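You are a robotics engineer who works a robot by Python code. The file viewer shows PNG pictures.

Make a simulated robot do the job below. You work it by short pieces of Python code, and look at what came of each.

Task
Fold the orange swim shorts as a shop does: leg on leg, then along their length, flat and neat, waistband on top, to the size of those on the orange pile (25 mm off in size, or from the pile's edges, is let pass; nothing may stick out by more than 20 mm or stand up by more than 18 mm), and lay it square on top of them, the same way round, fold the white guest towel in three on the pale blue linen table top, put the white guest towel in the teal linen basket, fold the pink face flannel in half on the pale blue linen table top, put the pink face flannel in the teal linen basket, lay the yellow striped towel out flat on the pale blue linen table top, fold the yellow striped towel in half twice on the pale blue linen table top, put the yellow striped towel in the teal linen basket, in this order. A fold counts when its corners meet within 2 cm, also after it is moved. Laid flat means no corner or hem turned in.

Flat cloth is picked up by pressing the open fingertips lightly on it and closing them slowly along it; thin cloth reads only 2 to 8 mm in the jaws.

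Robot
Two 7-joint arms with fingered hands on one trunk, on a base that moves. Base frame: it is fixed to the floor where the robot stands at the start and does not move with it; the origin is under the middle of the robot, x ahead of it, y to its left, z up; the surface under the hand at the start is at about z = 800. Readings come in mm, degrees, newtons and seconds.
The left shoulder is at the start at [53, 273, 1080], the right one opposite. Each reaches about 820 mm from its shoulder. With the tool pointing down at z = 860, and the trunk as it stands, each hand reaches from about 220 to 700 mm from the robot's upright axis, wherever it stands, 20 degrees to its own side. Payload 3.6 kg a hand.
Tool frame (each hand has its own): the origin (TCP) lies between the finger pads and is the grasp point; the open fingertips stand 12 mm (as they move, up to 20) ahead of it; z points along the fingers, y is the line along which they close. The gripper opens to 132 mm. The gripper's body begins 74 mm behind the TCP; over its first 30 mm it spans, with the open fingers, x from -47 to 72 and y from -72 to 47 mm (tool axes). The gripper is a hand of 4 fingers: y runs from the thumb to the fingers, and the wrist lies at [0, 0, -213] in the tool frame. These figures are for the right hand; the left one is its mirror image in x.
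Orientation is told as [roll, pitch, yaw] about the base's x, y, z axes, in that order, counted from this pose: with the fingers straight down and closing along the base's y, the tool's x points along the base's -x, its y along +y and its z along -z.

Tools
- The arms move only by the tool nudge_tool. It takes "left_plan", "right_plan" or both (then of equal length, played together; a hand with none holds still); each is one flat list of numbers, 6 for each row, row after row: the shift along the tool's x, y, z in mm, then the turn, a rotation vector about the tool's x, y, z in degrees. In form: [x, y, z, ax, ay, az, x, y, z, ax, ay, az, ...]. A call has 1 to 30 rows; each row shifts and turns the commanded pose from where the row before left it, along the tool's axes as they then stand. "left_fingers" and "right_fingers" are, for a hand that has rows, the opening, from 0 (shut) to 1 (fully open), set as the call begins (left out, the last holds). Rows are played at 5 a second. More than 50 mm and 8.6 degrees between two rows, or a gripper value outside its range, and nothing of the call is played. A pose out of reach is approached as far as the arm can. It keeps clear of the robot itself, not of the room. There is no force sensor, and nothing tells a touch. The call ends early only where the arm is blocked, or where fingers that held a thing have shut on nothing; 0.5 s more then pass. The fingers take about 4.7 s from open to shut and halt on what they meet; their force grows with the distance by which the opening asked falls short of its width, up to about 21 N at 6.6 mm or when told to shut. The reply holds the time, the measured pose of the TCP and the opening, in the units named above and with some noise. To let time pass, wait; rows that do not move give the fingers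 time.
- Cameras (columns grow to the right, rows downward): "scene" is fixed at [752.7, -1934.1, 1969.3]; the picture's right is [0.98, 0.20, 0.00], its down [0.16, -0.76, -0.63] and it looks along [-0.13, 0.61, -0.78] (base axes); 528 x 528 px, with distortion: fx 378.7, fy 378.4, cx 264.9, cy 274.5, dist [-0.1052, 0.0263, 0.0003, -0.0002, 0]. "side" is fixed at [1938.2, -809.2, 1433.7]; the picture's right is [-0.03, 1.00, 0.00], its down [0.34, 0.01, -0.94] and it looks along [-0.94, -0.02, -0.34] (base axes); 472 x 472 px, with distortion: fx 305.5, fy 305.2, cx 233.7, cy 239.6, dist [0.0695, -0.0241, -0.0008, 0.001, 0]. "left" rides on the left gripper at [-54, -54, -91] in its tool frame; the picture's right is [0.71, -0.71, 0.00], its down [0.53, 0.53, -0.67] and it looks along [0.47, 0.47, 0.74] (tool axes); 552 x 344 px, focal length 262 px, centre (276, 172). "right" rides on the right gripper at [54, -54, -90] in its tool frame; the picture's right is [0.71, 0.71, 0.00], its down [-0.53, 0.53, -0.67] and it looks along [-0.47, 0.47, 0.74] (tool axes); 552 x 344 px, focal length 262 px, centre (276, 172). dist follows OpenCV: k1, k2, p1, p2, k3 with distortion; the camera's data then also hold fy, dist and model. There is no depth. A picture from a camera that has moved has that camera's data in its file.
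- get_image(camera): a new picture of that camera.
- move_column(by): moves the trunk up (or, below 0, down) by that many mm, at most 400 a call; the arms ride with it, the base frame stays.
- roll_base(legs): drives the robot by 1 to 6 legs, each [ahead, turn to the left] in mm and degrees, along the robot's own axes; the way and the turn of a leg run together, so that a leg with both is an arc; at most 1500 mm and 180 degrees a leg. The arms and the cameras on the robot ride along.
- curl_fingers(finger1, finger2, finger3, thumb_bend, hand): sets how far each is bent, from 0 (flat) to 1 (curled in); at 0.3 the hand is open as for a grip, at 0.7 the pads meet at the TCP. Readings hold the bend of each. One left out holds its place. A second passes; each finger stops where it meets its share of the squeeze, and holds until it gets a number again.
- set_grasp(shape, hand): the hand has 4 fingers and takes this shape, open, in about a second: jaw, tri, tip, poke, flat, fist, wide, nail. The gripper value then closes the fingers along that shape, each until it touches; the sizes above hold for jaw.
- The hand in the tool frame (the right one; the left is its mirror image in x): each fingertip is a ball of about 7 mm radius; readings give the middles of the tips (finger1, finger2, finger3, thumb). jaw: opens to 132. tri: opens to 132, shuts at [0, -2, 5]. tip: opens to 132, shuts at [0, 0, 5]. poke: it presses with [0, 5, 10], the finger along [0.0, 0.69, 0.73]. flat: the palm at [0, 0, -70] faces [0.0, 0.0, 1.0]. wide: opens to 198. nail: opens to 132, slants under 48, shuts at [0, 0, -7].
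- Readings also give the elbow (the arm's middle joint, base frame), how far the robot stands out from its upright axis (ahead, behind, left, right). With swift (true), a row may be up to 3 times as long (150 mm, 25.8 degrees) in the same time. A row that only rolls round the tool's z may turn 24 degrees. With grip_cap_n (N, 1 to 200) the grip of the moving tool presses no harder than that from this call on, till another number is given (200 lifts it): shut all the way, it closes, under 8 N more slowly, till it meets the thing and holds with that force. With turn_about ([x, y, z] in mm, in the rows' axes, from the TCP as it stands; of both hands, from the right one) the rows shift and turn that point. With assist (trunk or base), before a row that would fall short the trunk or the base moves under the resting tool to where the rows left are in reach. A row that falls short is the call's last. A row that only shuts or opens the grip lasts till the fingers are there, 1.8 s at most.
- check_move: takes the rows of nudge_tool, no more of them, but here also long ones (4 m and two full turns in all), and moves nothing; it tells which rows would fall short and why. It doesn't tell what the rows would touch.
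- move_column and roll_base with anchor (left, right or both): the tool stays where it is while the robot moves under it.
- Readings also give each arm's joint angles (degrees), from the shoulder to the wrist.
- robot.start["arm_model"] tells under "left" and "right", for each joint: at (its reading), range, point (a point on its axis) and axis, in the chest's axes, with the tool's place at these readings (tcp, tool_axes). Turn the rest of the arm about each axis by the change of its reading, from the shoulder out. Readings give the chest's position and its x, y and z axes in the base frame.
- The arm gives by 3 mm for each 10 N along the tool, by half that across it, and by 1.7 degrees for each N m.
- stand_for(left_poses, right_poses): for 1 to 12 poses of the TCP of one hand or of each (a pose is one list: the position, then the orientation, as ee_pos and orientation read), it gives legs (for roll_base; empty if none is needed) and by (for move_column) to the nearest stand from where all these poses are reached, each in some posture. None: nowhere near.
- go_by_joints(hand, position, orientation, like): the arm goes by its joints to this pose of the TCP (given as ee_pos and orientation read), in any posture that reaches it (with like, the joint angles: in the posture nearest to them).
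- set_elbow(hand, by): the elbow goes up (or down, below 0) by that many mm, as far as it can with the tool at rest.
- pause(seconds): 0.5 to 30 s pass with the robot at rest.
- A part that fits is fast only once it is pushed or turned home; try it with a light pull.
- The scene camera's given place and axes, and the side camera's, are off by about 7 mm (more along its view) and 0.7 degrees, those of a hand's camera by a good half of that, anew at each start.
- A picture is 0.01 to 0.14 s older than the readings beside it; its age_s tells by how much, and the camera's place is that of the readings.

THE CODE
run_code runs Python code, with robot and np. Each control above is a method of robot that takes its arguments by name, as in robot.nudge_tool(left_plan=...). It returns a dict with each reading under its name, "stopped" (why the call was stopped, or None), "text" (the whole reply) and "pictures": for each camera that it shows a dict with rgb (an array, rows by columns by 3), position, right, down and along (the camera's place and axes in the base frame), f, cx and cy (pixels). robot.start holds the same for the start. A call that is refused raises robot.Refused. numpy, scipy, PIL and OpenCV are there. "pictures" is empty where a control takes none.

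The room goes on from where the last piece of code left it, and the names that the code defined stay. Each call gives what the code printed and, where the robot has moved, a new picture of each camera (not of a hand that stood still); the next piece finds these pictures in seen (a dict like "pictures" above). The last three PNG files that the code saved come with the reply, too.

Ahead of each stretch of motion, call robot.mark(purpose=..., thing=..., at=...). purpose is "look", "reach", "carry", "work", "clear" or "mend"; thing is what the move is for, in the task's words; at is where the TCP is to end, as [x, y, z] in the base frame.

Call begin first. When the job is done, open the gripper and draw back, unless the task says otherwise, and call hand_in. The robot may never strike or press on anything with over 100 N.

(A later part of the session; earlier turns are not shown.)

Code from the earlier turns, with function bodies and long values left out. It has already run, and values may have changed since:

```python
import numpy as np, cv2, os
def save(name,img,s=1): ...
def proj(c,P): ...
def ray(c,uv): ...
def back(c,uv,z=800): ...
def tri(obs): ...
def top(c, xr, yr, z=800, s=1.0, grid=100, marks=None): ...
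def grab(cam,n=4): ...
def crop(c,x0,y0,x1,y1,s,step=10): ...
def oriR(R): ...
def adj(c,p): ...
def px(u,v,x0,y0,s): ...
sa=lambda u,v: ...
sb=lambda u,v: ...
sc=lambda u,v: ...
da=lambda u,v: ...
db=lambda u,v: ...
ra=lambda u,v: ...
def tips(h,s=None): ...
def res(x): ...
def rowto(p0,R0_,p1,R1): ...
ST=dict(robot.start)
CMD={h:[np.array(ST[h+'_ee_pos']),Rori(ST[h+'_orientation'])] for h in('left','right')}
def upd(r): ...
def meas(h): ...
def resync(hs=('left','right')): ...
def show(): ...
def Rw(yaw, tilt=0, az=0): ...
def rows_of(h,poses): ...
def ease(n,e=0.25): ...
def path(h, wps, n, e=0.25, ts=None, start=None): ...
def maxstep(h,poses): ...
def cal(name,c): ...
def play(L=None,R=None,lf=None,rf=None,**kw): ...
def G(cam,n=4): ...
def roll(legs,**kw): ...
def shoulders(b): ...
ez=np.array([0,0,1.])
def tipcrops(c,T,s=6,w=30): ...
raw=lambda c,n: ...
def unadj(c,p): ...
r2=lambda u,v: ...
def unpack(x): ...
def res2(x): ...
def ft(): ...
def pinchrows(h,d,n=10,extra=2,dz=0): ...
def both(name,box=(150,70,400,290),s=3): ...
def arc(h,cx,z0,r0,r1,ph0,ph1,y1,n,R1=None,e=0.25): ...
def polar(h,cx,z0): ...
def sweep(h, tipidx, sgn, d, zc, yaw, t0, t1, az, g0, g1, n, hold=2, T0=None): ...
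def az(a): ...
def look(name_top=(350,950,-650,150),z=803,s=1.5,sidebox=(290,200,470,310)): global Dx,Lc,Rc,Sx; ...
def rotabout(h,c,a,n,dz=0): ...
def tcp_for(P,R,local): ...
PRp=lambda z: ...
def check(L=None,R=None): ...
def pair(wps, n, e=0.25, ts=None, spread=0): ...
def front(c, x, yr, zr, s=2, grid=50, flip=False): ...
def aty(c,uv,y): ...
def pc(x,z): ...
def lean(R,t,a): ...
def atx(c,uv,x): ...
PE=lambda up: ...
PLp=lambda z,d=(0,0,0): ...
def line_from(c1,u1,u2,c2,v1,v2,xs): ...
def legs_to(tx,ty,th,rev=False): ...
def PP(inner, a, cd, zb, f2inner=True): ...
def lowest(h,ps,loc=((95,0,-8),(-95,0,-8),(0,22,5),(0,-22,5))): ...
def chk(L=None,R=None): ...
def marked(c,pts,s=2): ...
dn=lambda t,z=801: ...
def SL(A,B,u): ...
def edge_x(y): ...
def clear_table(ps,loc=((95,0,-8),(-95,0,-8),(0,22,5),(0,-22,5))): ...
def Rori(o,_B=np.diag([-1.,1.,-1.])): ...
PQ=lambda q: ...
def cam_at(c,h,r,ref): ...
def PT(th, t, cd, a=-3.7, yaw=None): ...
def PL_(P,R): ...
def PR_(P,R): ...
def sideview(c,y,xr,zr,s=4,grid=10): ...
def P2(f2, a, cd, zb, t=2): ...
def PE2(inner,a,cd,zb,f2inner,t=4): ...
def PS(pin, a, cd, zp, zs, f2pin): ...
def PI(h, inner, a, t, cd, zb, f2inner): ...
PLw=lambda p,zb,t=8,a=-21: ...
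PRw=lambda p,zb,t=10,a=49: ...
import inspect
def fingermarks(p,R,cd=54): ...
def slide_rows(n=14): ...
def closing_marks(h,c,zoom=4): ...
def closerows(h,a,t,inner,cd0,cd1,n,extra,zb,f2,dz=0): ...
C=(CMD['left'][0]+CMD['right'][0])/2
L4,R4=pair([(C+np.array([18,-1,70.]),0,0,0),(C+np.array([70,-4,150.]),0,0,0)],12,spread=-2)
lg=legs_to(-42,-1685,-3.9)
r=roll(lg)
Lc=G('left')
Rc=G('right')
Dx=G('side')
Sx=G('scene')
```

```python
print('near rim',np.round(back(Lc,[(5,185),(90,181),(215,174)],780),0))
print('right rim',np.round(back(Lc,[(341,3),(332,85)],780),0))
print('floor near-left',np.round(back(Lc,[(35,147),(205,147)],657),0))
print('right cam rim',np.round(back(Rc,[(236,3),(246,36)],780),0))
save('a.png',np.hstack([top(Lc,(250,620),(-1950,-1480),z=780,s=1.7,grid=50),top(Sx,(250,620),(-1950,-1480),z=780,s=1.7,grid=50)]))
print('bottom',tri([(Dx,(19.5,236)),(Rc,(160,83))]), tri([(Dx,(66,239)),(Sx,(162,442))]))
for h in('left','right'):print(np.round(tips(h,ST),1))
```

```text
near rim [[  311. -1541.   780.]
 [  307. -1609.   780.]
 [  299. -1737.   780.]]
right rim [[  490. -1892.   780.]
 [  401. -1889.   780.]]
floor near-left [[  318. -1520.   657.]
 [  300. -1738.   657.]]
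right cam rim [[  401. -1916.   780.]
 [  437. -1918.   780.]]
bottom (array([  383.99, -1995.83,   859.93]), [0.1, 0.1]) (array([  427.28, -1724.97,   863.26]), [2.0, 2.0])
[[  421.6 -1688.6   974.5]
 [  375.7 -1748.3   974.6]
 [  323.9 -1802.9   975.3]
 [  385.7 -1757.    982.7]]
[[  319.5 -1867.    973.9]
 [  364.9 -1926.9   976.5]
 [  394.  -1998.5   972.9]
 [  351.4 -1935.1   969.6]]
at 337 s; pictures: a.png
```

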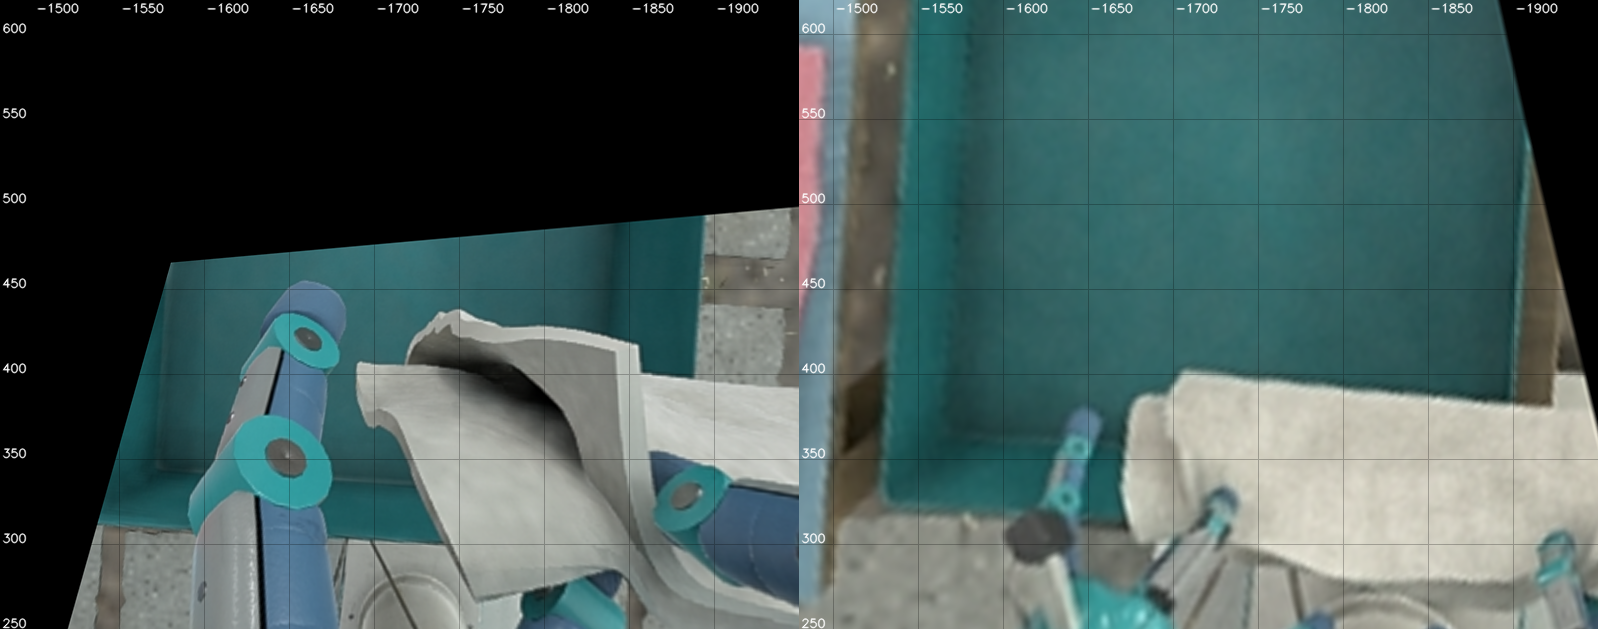

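```python
BH=-3.9;bu=az(BH);bv=az(BH+90);B0=np.array([308.,-1703.,0])   # near wall centre in hand frames
def bas(u,v,z):return B0+bu*u+bv*v+ez*z
def tobas(P):
    d=np.asarray(P)-B0;return np.stack([d@bu,d@bv,np.asarray(P)[...,2]],-1)
kL=np.array([0,-10.7,5.5]);kR=np.array([0,1.9,5.3])
def BP(u,z,t,half=89,toe=35,ltoe=18,v0=3):
    RL=lean(Rw(BH-toe+90),t,BH-ltoe);RR=lean(Rw(BH+toe-90),t,BH+ltoe)
    return (tcp_for(bas(u,v0+half,z),RL,kL),RL),(tcp_for(bas(u,v0-half,z),RR,kR),RR)
def parts(h,p,R):
    s=-1 if h=='left' else 1
    L={'f+':(76,0,4),'f-':(-76,0,4),'cam':(54*s,-54,-90),'body':(0,0,-114),'wr':(0,0,-213)}
    return {k:np.round(tobas(p+R@np.array(v,float))) for k,v in L.items()}
for u,z,t in((380,780,36),(290,678,24)):
    a,b=BP(u,z,t);print(parts('left',*a));print(parts('right',*b))
for u in(340,370,400):
    a,b=BP(u,970,36);print(u,np.round(a[0]),np.round(b[0]));chk([a],[b])
```

```text
{'f+': array([333.,  34., 762.]), 'f-': array([412., 161., 788.]), 'cam': array([383., 132., 891.]), 'body': array([306., 119., 871.]), 'wr': array([251., 137., 951.])}
{'f+': array([338., -24., 767.]), 'f-': array([ 418., -151.,  793.]), 'cam': array([263., -87., 816.]), 'body': array([ 312., -109.,  875.]), 'wr': array([ 257., -127.,  956.])}
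{'f+': array([240.,  35., 666.]), 'f-': array([323., 161., 684.]), 'cam': array([315., 125., 789.]), 'body': array([236., 113., 783.]), 'wr': array([198., 125., 873.])}
{'f+': array([246., -24., 669.]), 'f-': array([ 330., -150.,  687.]), 'cam': array([182., -84., 737.]), 'body': array([ 242., -102.,  786.]), 'wr': array([ 204., -114.,  877.])}
340 [  644. -1627.   968.] [  637. -1814.   973.]
every row is in reach
left fingertips at the last pose, as now bent (base frame): [[688.0, -1568.0, 980.0], [648.0, -1630.0, 967.0], [602.0, -1688.0, 954.0], [657.0, -1639.0, 977.0]]
right fingertips at the last pose, as now bent (base frame): [[603.0, -1751.0, 958.0], [646.0, -1811.0, 975.0], [673.0, -1882.0, 984.0], [634.0, -1819.0, 966.0]]
370 [  674. -1629.   968.] [  667. -1816.   973.]
right hand would fall short: row 1 (row 1: the arm is stretched; short by 12.0 mm and 0.0 degrees; the last pose is in reach with the trunk moved by -150.0 mm; with assist the robot looks for a place from which the rows are in reach)
left fingertips at the last pose, as now bent (base frame): [[718.0, -1570.0, 980.0], [678.0, -1632.0, 967.0], [632.0, -1690.0, 954.0], [687.0, -1641.0, 977.0]]
right fingertips at the last pose, as now bent (base frame): [[633.0, -1753.0, 958.0], [676.0, -1813.0, 975.0], [703.0, -1884.0, 984.0], [664.0, -1821.0, 967.0]]
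400 [  704. -1631.   968.] [  697. -1818.   973.]
left hand would fall short: row 1 (row 1: joint 7 at its end (1 is at the shoulder); short by 29.0 mm and 1.0 degrees; another posture of the arm reaches the last pose; with assist the robot looks for a place from which the rows are in reach)
right hand would fall short: row 1 (row 1: the arm is stretched; short by 42.0 mm and 1.0 degrees; no clear posture reaches the last pose from here; it does with the base 100.0 mm ahead and 0.0 to the left; with assist the robot looks for a place from which the rows are in reach)
left fingertips at the last pose, as now bent (base frame): [[748.0, -1572.0, 980.0], [708.0, -1634.0, 967.0], [661.0, -1692.0, 954.0], [717.0, -1643.0, 977.0]]
right fingertips at the last pose, as now bent (base frame): [[663.0, -1755.0, 958.0], [706.0, -1815.0, 975.0], [733.0, -1886.0, 985.0], [694.0, -1823.0, 967.0]]
at 337 s; pictures: scene, side
```

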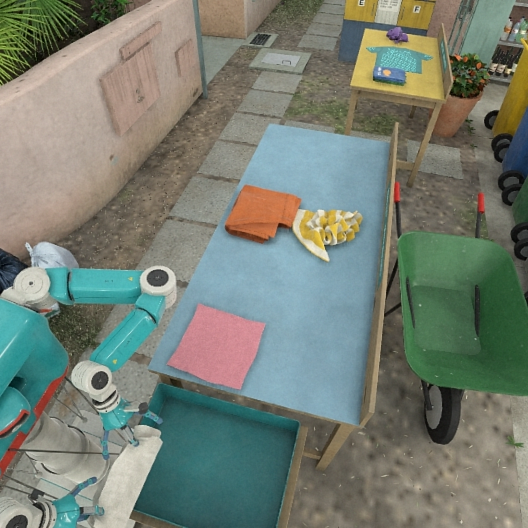

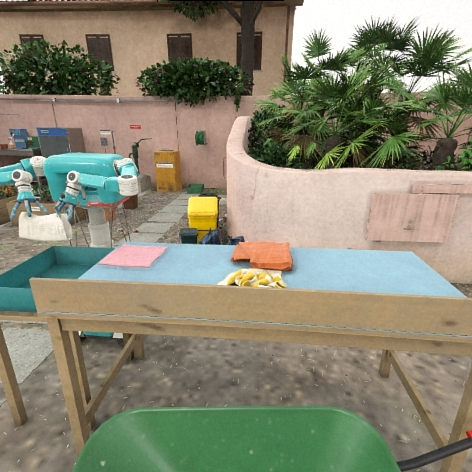

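```python
a,b=BP(350,965,36,v0=0)
am,bm=BP(170,975,31,ltoe=27,v0=-50)
L=path('left',[am,a],15);R=path('right',[bm,b],15)
print([round(float(np.linalg.norm((p+Q@kL)-(q+S@kR))),1) for (p,Q),(q,S) in zip(L,R)])
if check(L,R):
    robot.mark(purpose='carry',thing='white guest towel',at=[float(v) for v in b[0]])
    play(L,R);show()
    Lc0=Lc;Rc0=Rc
    Lc=G('left');Rc=G('right');Dx=G('side');Sx=G('scene')
    save('a.png',np.vstack([crop(Lc,0,0,552,344,2,20),crop(Rc,0,0,552,344,2,20)]))
    save('b.png',crop(Sx,90,360,330,528,5,20))
```

```text
[180.3, 180.5, 180.8, 181.0, 180.9, 180.4, 180.0, 179.7, 179.3, 178.9, 178.6, 178.2, 178.1, 178.0, 178.0]
left n 15 max step 25.0 1.1
right n 15 max step 25.6 1.0
every row is in reach
left [653.1, -1628.3, 965.0] [-34.9, -10.1, 54.2] err [-0.63  2.52  1.56] w 6.0 q [73.7, 48.0, -67.0, 81.3, 62.0, -57.1, -159.2] elb [303.1, -1366.0, 1163.0]
right [646.5, -1818.9, 967.1] [34.4, -9.8, -61.8] err [-0.32 -1.64 -1.12] w 1.0 q [83.2, 13.6, -64.0, 52.2, 55.1, -61.3, 21.1] elb [272.0, -2036.9, 1154.1]
t 340.4 base [-52.5, -1759.3, -5.8] chest [-12.9, -1765.9, 1181.6] [-456.0, 220.0]
at 341 s; pictures: scene, right, left, side, a.png, b.png
```

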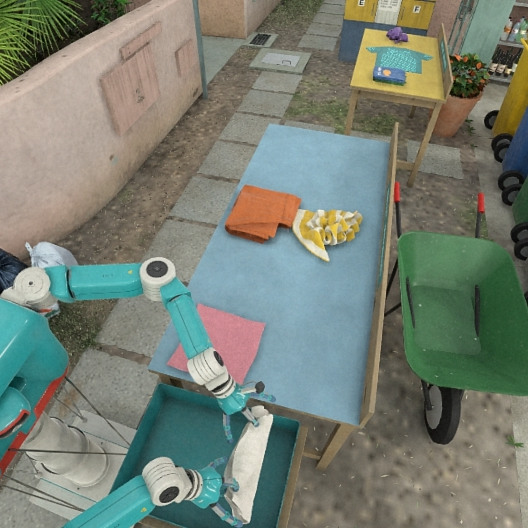

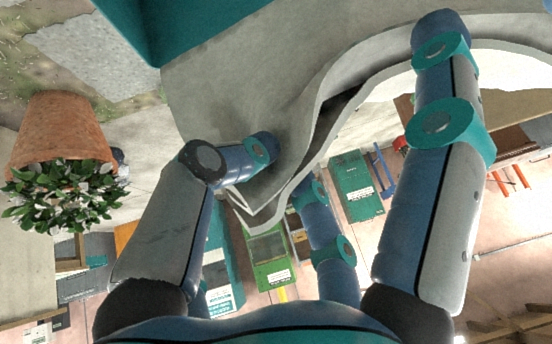

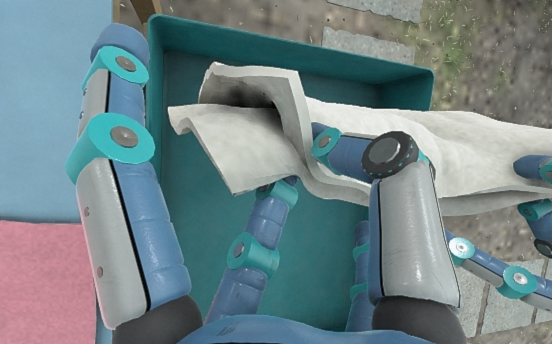

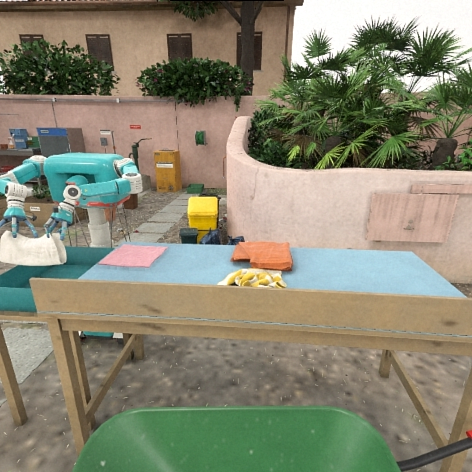

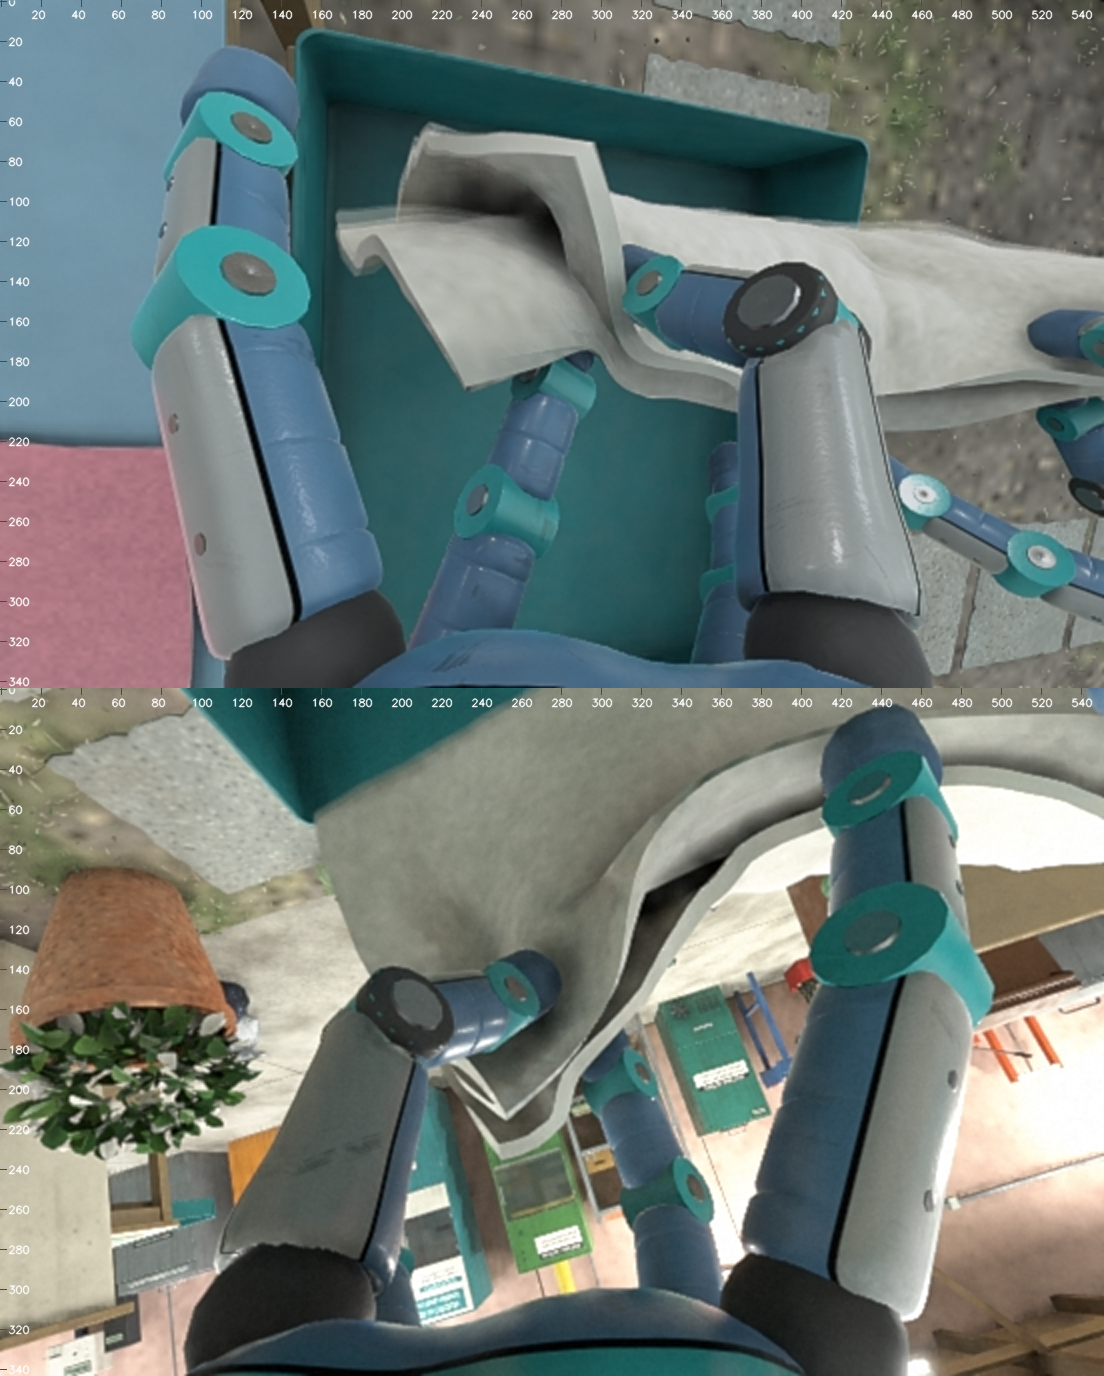

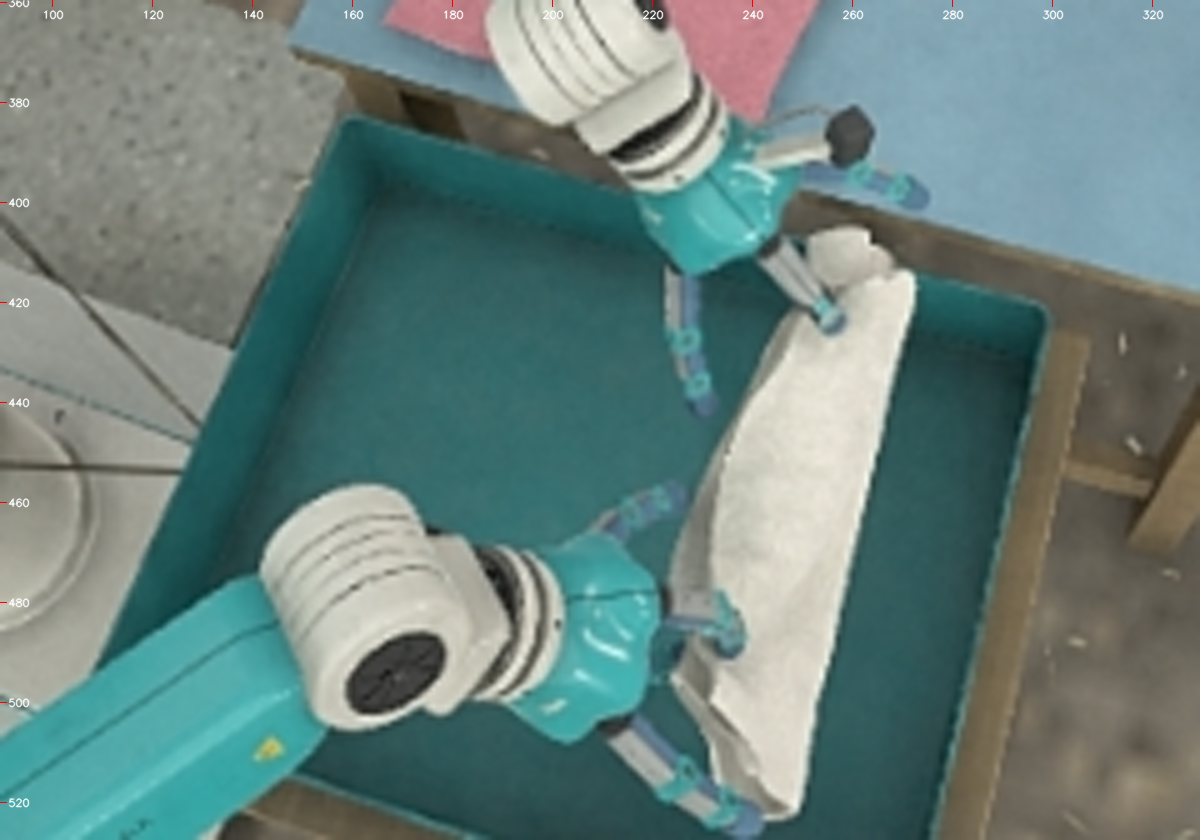

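```python
print('L rim',np.round(tobas(back(Lc,[(149,15),(148,40),(435,69),(429,108)],780))))
print('L floor',np.round(tobas(back(Lc,[(163,50),(161,160),(381,85)],657))))
print('R rim',np.round(tobas(back(Rc,[(153,68),(91,1)],780))))
print('tri far-left rim',tri([(Lc,(149,15)),(Sx,(300,420))]),'floor',tri([(Lc,(163,50)),(Sx,(288,433))]))
print('tri far-right rim',tri([(Lc,(435,69)),(Rc,(153,68))]))
for h in('left','right'):print(np.round(tobas(tips(h,ST))))
print('bottom L',tobas(tri([(Lc,(212,62)),(Sx,(272,415))])[0]),'bottom R',tobas(tri([(Rc,(157,67)),(Sx,(249,522))])[0]))
print('inner flap corner',tobas(tri([(Lc,(168,107)),(Sx,(263,405))])[0]))
```

```text
L rim [[ 461.  185.  780.]
 [ 438.  185.  780.]
 [ 464. -167.  780.]
 [ 413. -167.  780.]]
L floor [[ 463.  187.  657.]
 [ 307.  186.  657.]
 [ 464. -177.  657.]]
R rim [[ 473. -197.  780.]
 [ 387. -199.  780.]]
tri far-left rim (array([  798.85, -1541.38,   733.78]), [1.8, 1.8]) floor (array([  775.73, -1556.76,   656.73]), [11.2, 11.2])
tri far-right rim (array([  769.97, -1929.16,   765.91]), [10.1, 10.1])
[[381. 160. 975.]
 [344.  95. 962.]
 [302.  35. 949.]
 [354.  87. 972.]]
[[ 309.  -29.  952.]
 [ 356.  -86.  967.]
 [ 388. -155.  977.]
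 [ 344.  -95.  960.]]
bottom L [396.82 129.85 914.3 ] bottom R [ 403.59 -146.96  850.07]
inner flap corner [367.01 150.86 917.69]
at 341 s; pictures: none, as the robot has not moved
```

```python
robot.mark(purpose='carry',thing='white guest towel',at=[647,-1819,790])
r=upd(robot.move_column(by=-178));resync();show()
for h in('left','right'):print(np.round(tobas(tips(h,ST))))
Lc=G('left');Rc=G('right');Dx=G('side');Sx=G('scene')
save('a.png',np.vstack([crop(Lc,0,0,552,344,2,20),crop(Rc,0,0,552,344,2,20)]))
save('b.png',crop(Sx,90,360,330,528,5,20))
```

```text
left [653.5, -1629.0, 787.8] [-34.9, -10.0, 54.3] err [0. 0. 0.] w 6.2 q [72.6, 49.0, -57.2, 86.1, 56.9, -63.3, -159.6] elb [317.0, -1361.0, 959.0]
right [645.9, -1818.1, 791.7] [34.8, -10.1, -62.1] err [0. 0. 0.] w 1.0 q [76.2, 8.2, -37.1, 59.6, 30.4, -75.0, 13.0] elb [278.1, -2026.1, 912.2]
t 344.2 base [-52.5, -1759.3, -5.8] chest [1.1, -1767.3, 1003.2] [-278.0, 398.0]
[[381. 160. 797.]
 [345.  95. 785.]
 [302.  34. 772.]
 [355.  86. 795.]]
[[ 308.  -28.  776.]
 [ 355.  -85.  792.]
 [ 387. -155.  802.]
 [ 343.  -95.  784.]]
at 344 s; pictures: scene, right, left, side, a.png, b.png
```

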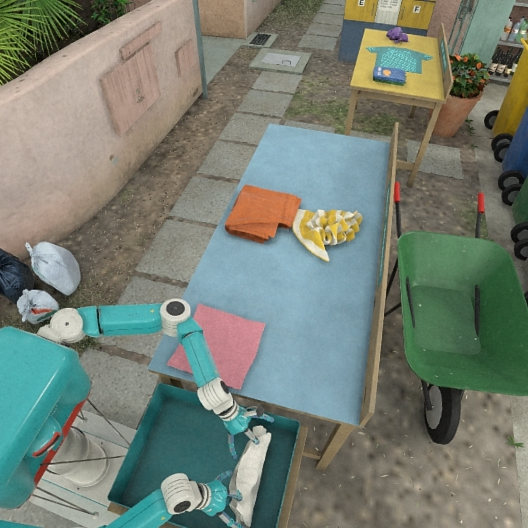

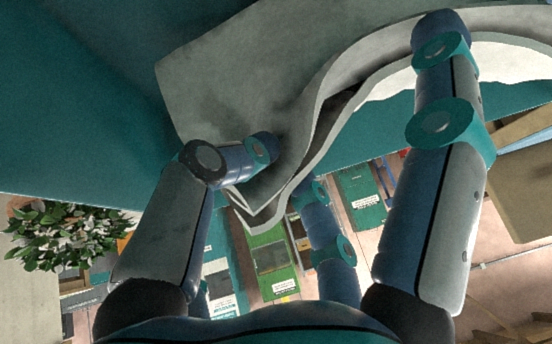

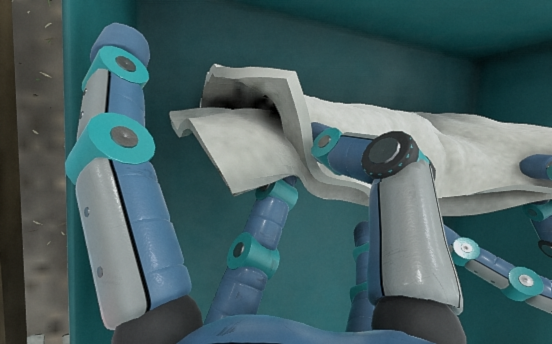

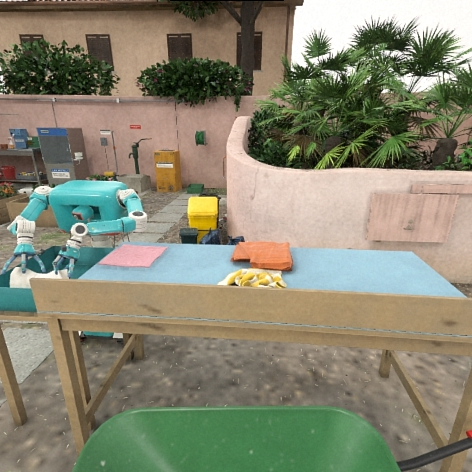

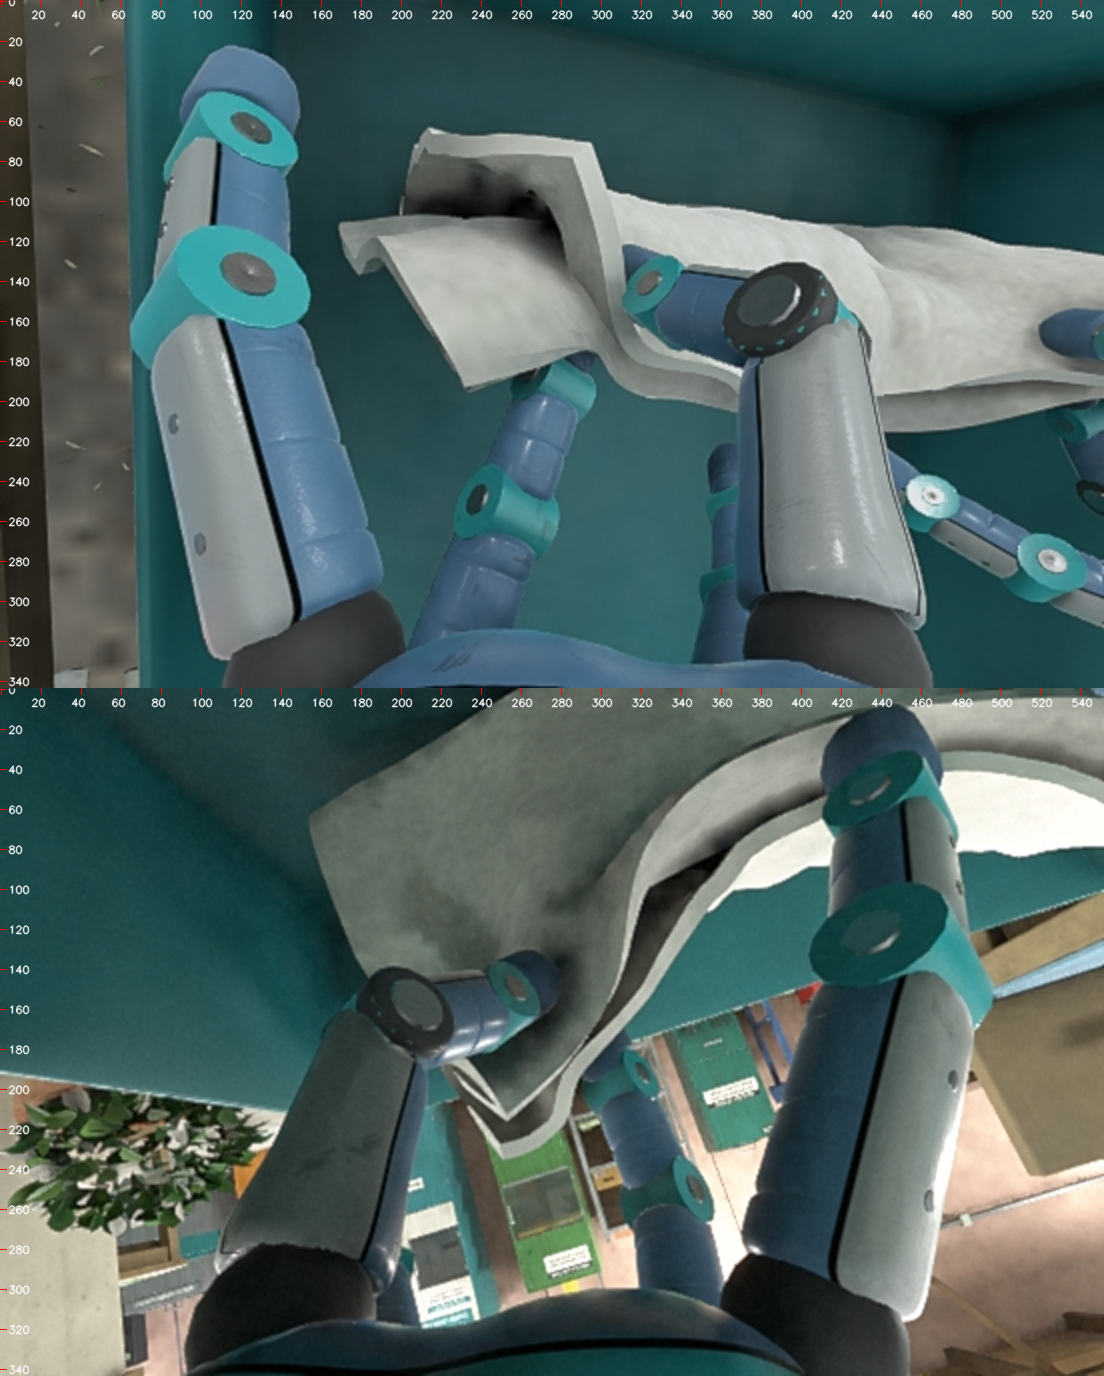

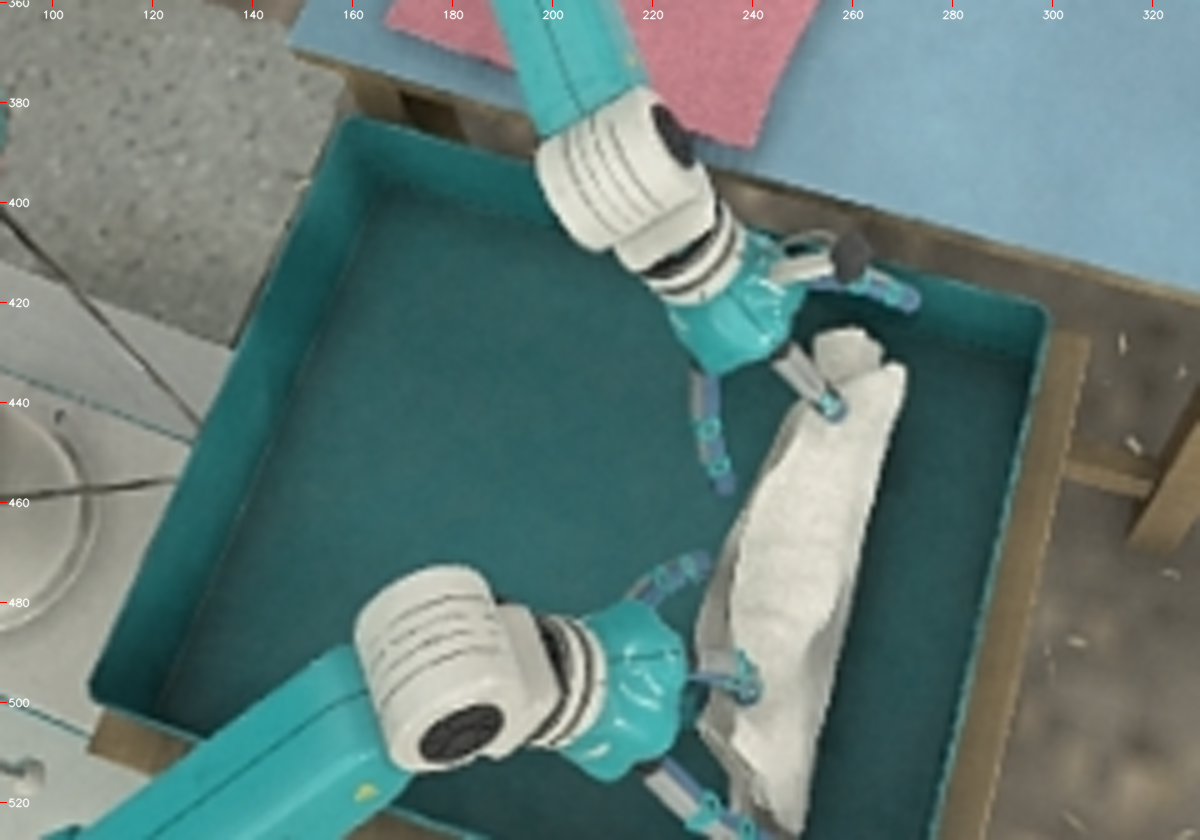

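```python
print('L rim',np.round(tobas(back(Lc,[(63,5),(69,330)],780))))
print('floor corner',np.round(tobas(back(Lc,[(474,57)],657))))
wl=[];wr=[]
for u,z,t in((347,768,35),(318,738,32),(290,705,28),(276,686,25)):
    a,b=BP(u,z,t,v0=0,half=89.5);wl.append(a);wr.append(b)
L=path('left',wl,15);R=path('right',wr,15)
if check(L,R):
    robot.mark(purpose='carry',thing='white guest towel',at=[float(v) for v in b[0]])
    play(L,R);show()
    for h in('left','right'):print(np.round(tobas(tips(h,ST))))
    Lc1=Lc;Rc1=Rc
    Lc=G('left');Rc=G('right');Dx=G('side');Sx=G('scene')
    save('a.png',np.vstack([crop(Lc,0,0,552,344,2,20),crop(Rc,0,0,552,344,2,20)]))
    save('b.png',crop(Sx,90,360,330,528,5,20))
```

```text
L rim [[395. 182. 780.]
 [267. 182. 780.]]
floor corner [ 466. -165.  657.]
left n 15 max step 10.8 1.2
right n 15 max step 10.8 1.2
every row is in reach
left [578.9, -1626.3, 685.6] [-24.3, -7.1, 52.7] err [-0.95 -1.05 -1.06] w 6.4 q [64.8, 48.0, -62.1, 92.5, 54.8, -66.4, -153.7] elb [302.0, -1353.0, 919.0]
right [573.3, -1813.5, 689.8] [24.2, -7.0, -60.3] err [-0.34 -0.95 -0.24] w 1.0 q [65.1, 6.7, -41.0, 66.5, 29.4, -80.8, 16.2] elb [251.0, -2032.1, 853.0]
t 348.5 base [-52.5, -1759.3, -5.8] chest [1.1, -1767.3, 1003.0] [-278.0, 398.0]
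[[308. 157. 691.]
 [270.  92. 681.]
 [225.  32. 673.]
 [281.  84. 689.]]
[[ 233.  -30.  678.]
 [ 282.  -86.  688.]
 [ 316. -155.  695.]
 [ 269.  -95.  683.]]
at 349 s; pictures: scene, right, left, side, a.png, b.png
```

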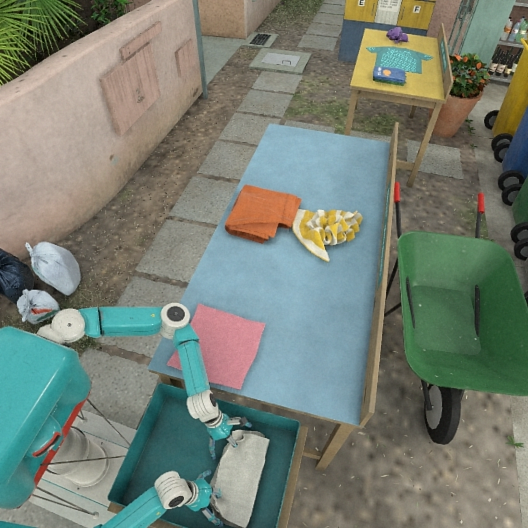

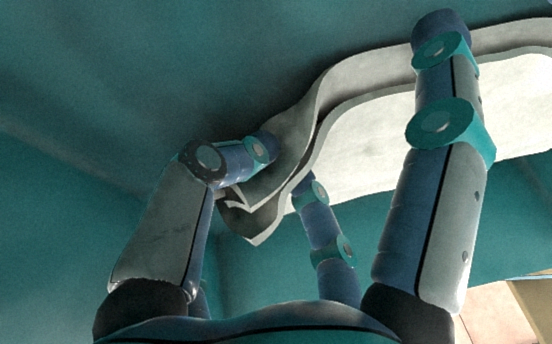

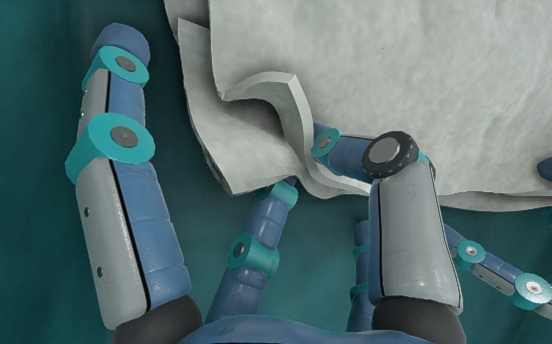

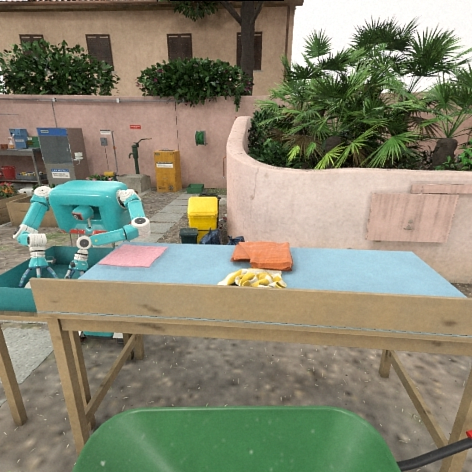

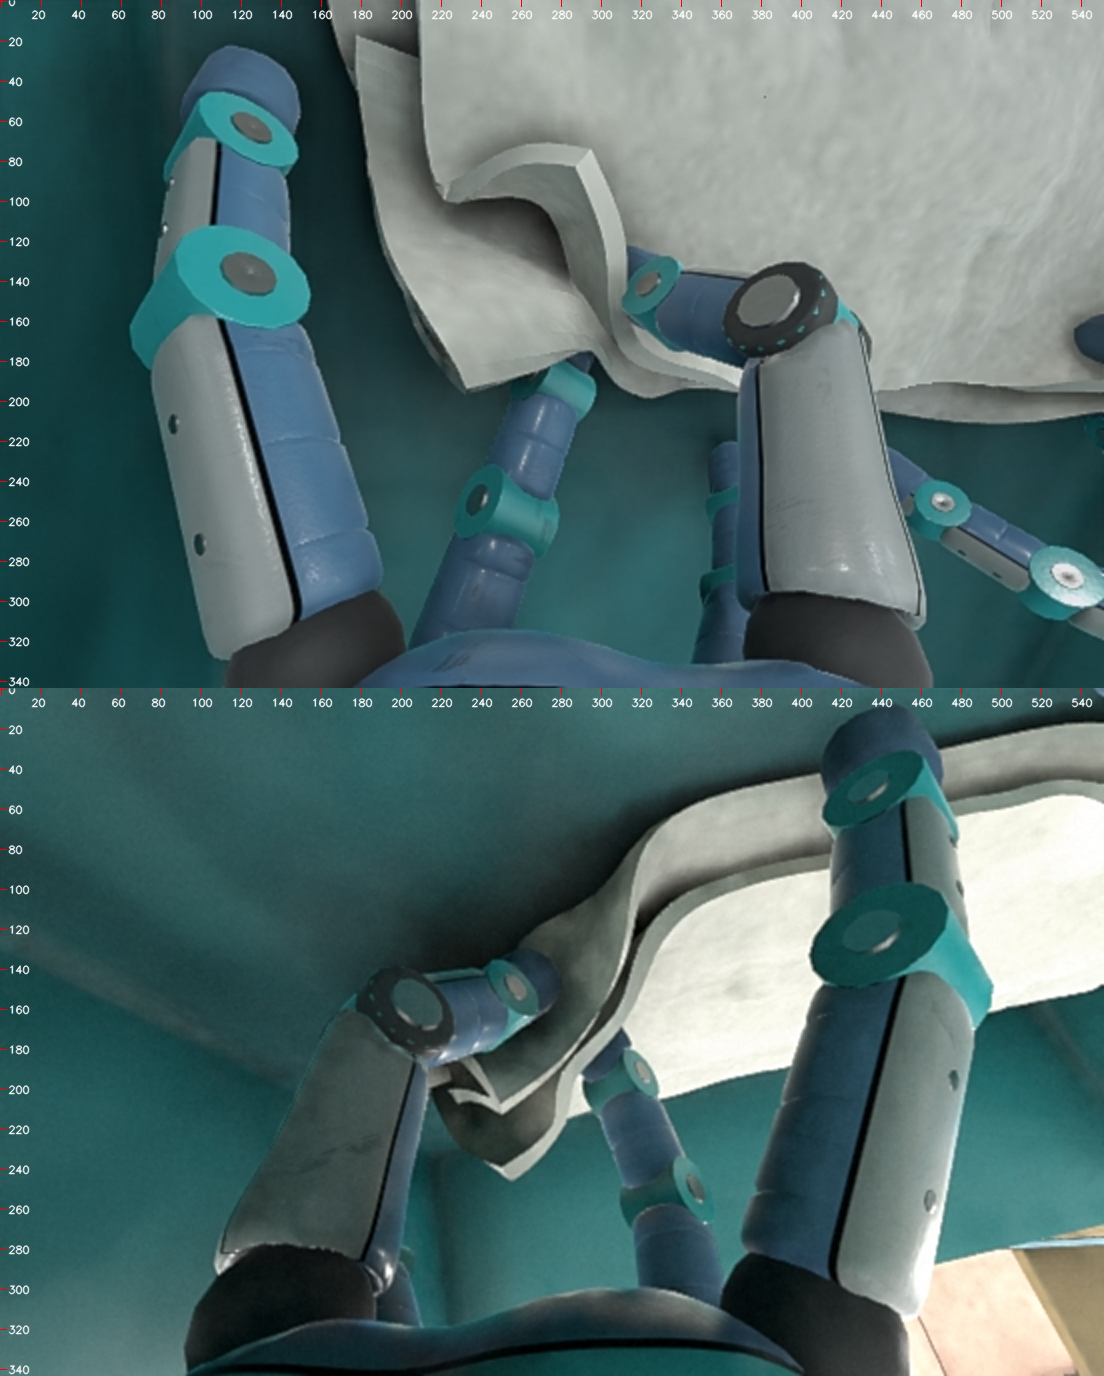

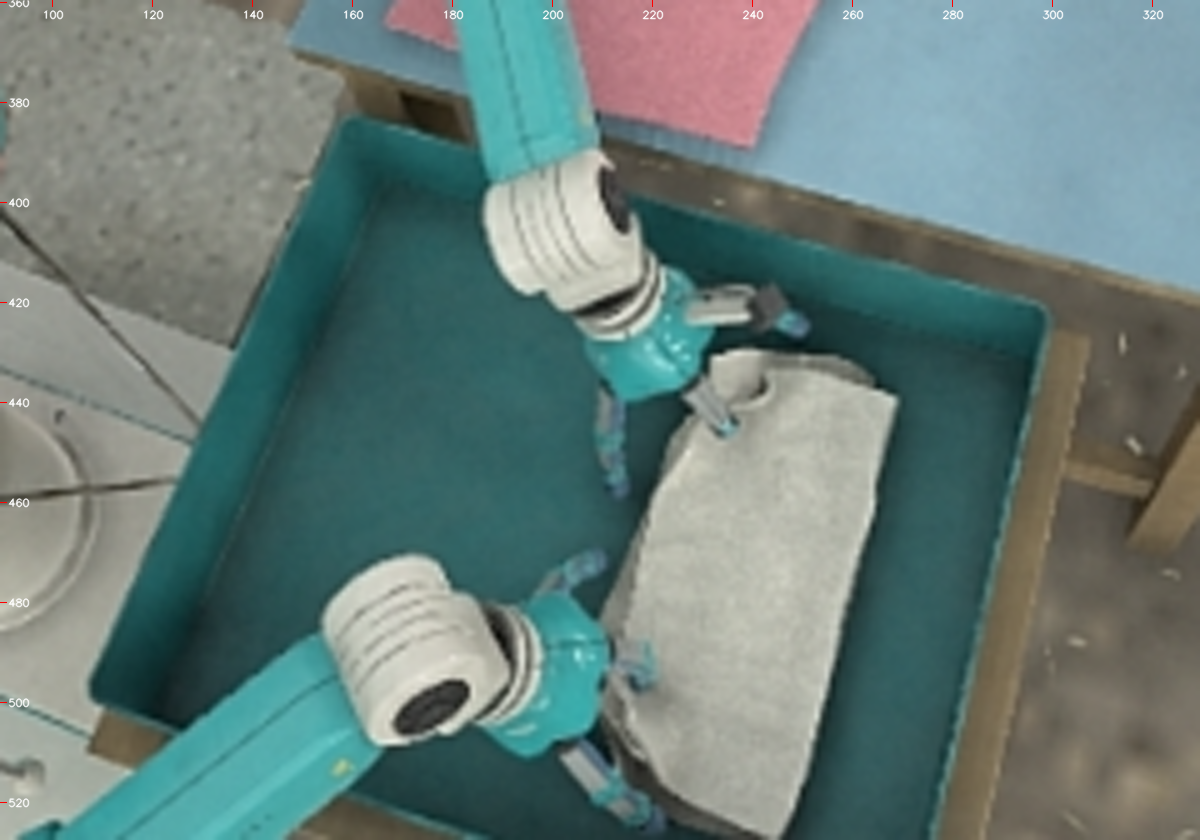

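```python
robot.mark(purpose='clear',thing='white guest towel',at=[float(v) for v in CMD['right'][0]])
upd(robot.curl_fingers(finger2=0.55,thumb_bend=0.61,hand='left'))
upd(robot.curl_fingers(finger2=0.66,thumb_bend=0.52,hand='right'))
show()
for h in('left','right'):print(np.round(tobas(tips(h,ST))),ST[h+'_bend'])
Lc=G('left');Rc=G('right');Dx=G('side');Sx=G('scene')
save('a.png',np.vstack([crop(Lc,0,0,552,344,2,20),crop(Rc,0,0,552,344,2,20)]))
save('b.png',crop(Sx,170,400,310,528,7,20))
```

```text
left [578.7, -1626.4, 685.9] [-24.2, -7.1, 52.7] err [-1.15 -1.15 -0.76] w 63.1 q [64.9, 48.0, -62.1, 92.5, 54.8, -66.5, -153.7] elb [302.0, -1353.0, 919.0]
right [573.6, -1813.8, 689.9] [24.1, -7.0, -60.2] err [-0.04 -1.25 -0.14] w 68.2 q [65.1, 6.7, -41.0, 66.4, 29.5, -80.8, 16.0] elb [251.9, -2032.0, 853.0]
t 351.1 base [-52.5, -1759.3, -5.8] chest [1.1, -1767.3, 1003.1] [-278.0, 398.0]
[[308. 157. 691.]
 [260. 101. 669.]
 [225.  32. 673.]
 [284.  82. 689.]] [0.28, 0.6, 0.28, 0.62]
[[ 233.  -30.  678.]
 [ 285.  -85.  691.]
 [ 316. -155.  695.]
 [ 249. -111.  671.]] [0.28, 0.66, 0.27, 0.52]
at 351 s; pictures: scene, right, left, side, a.png, b.png
```

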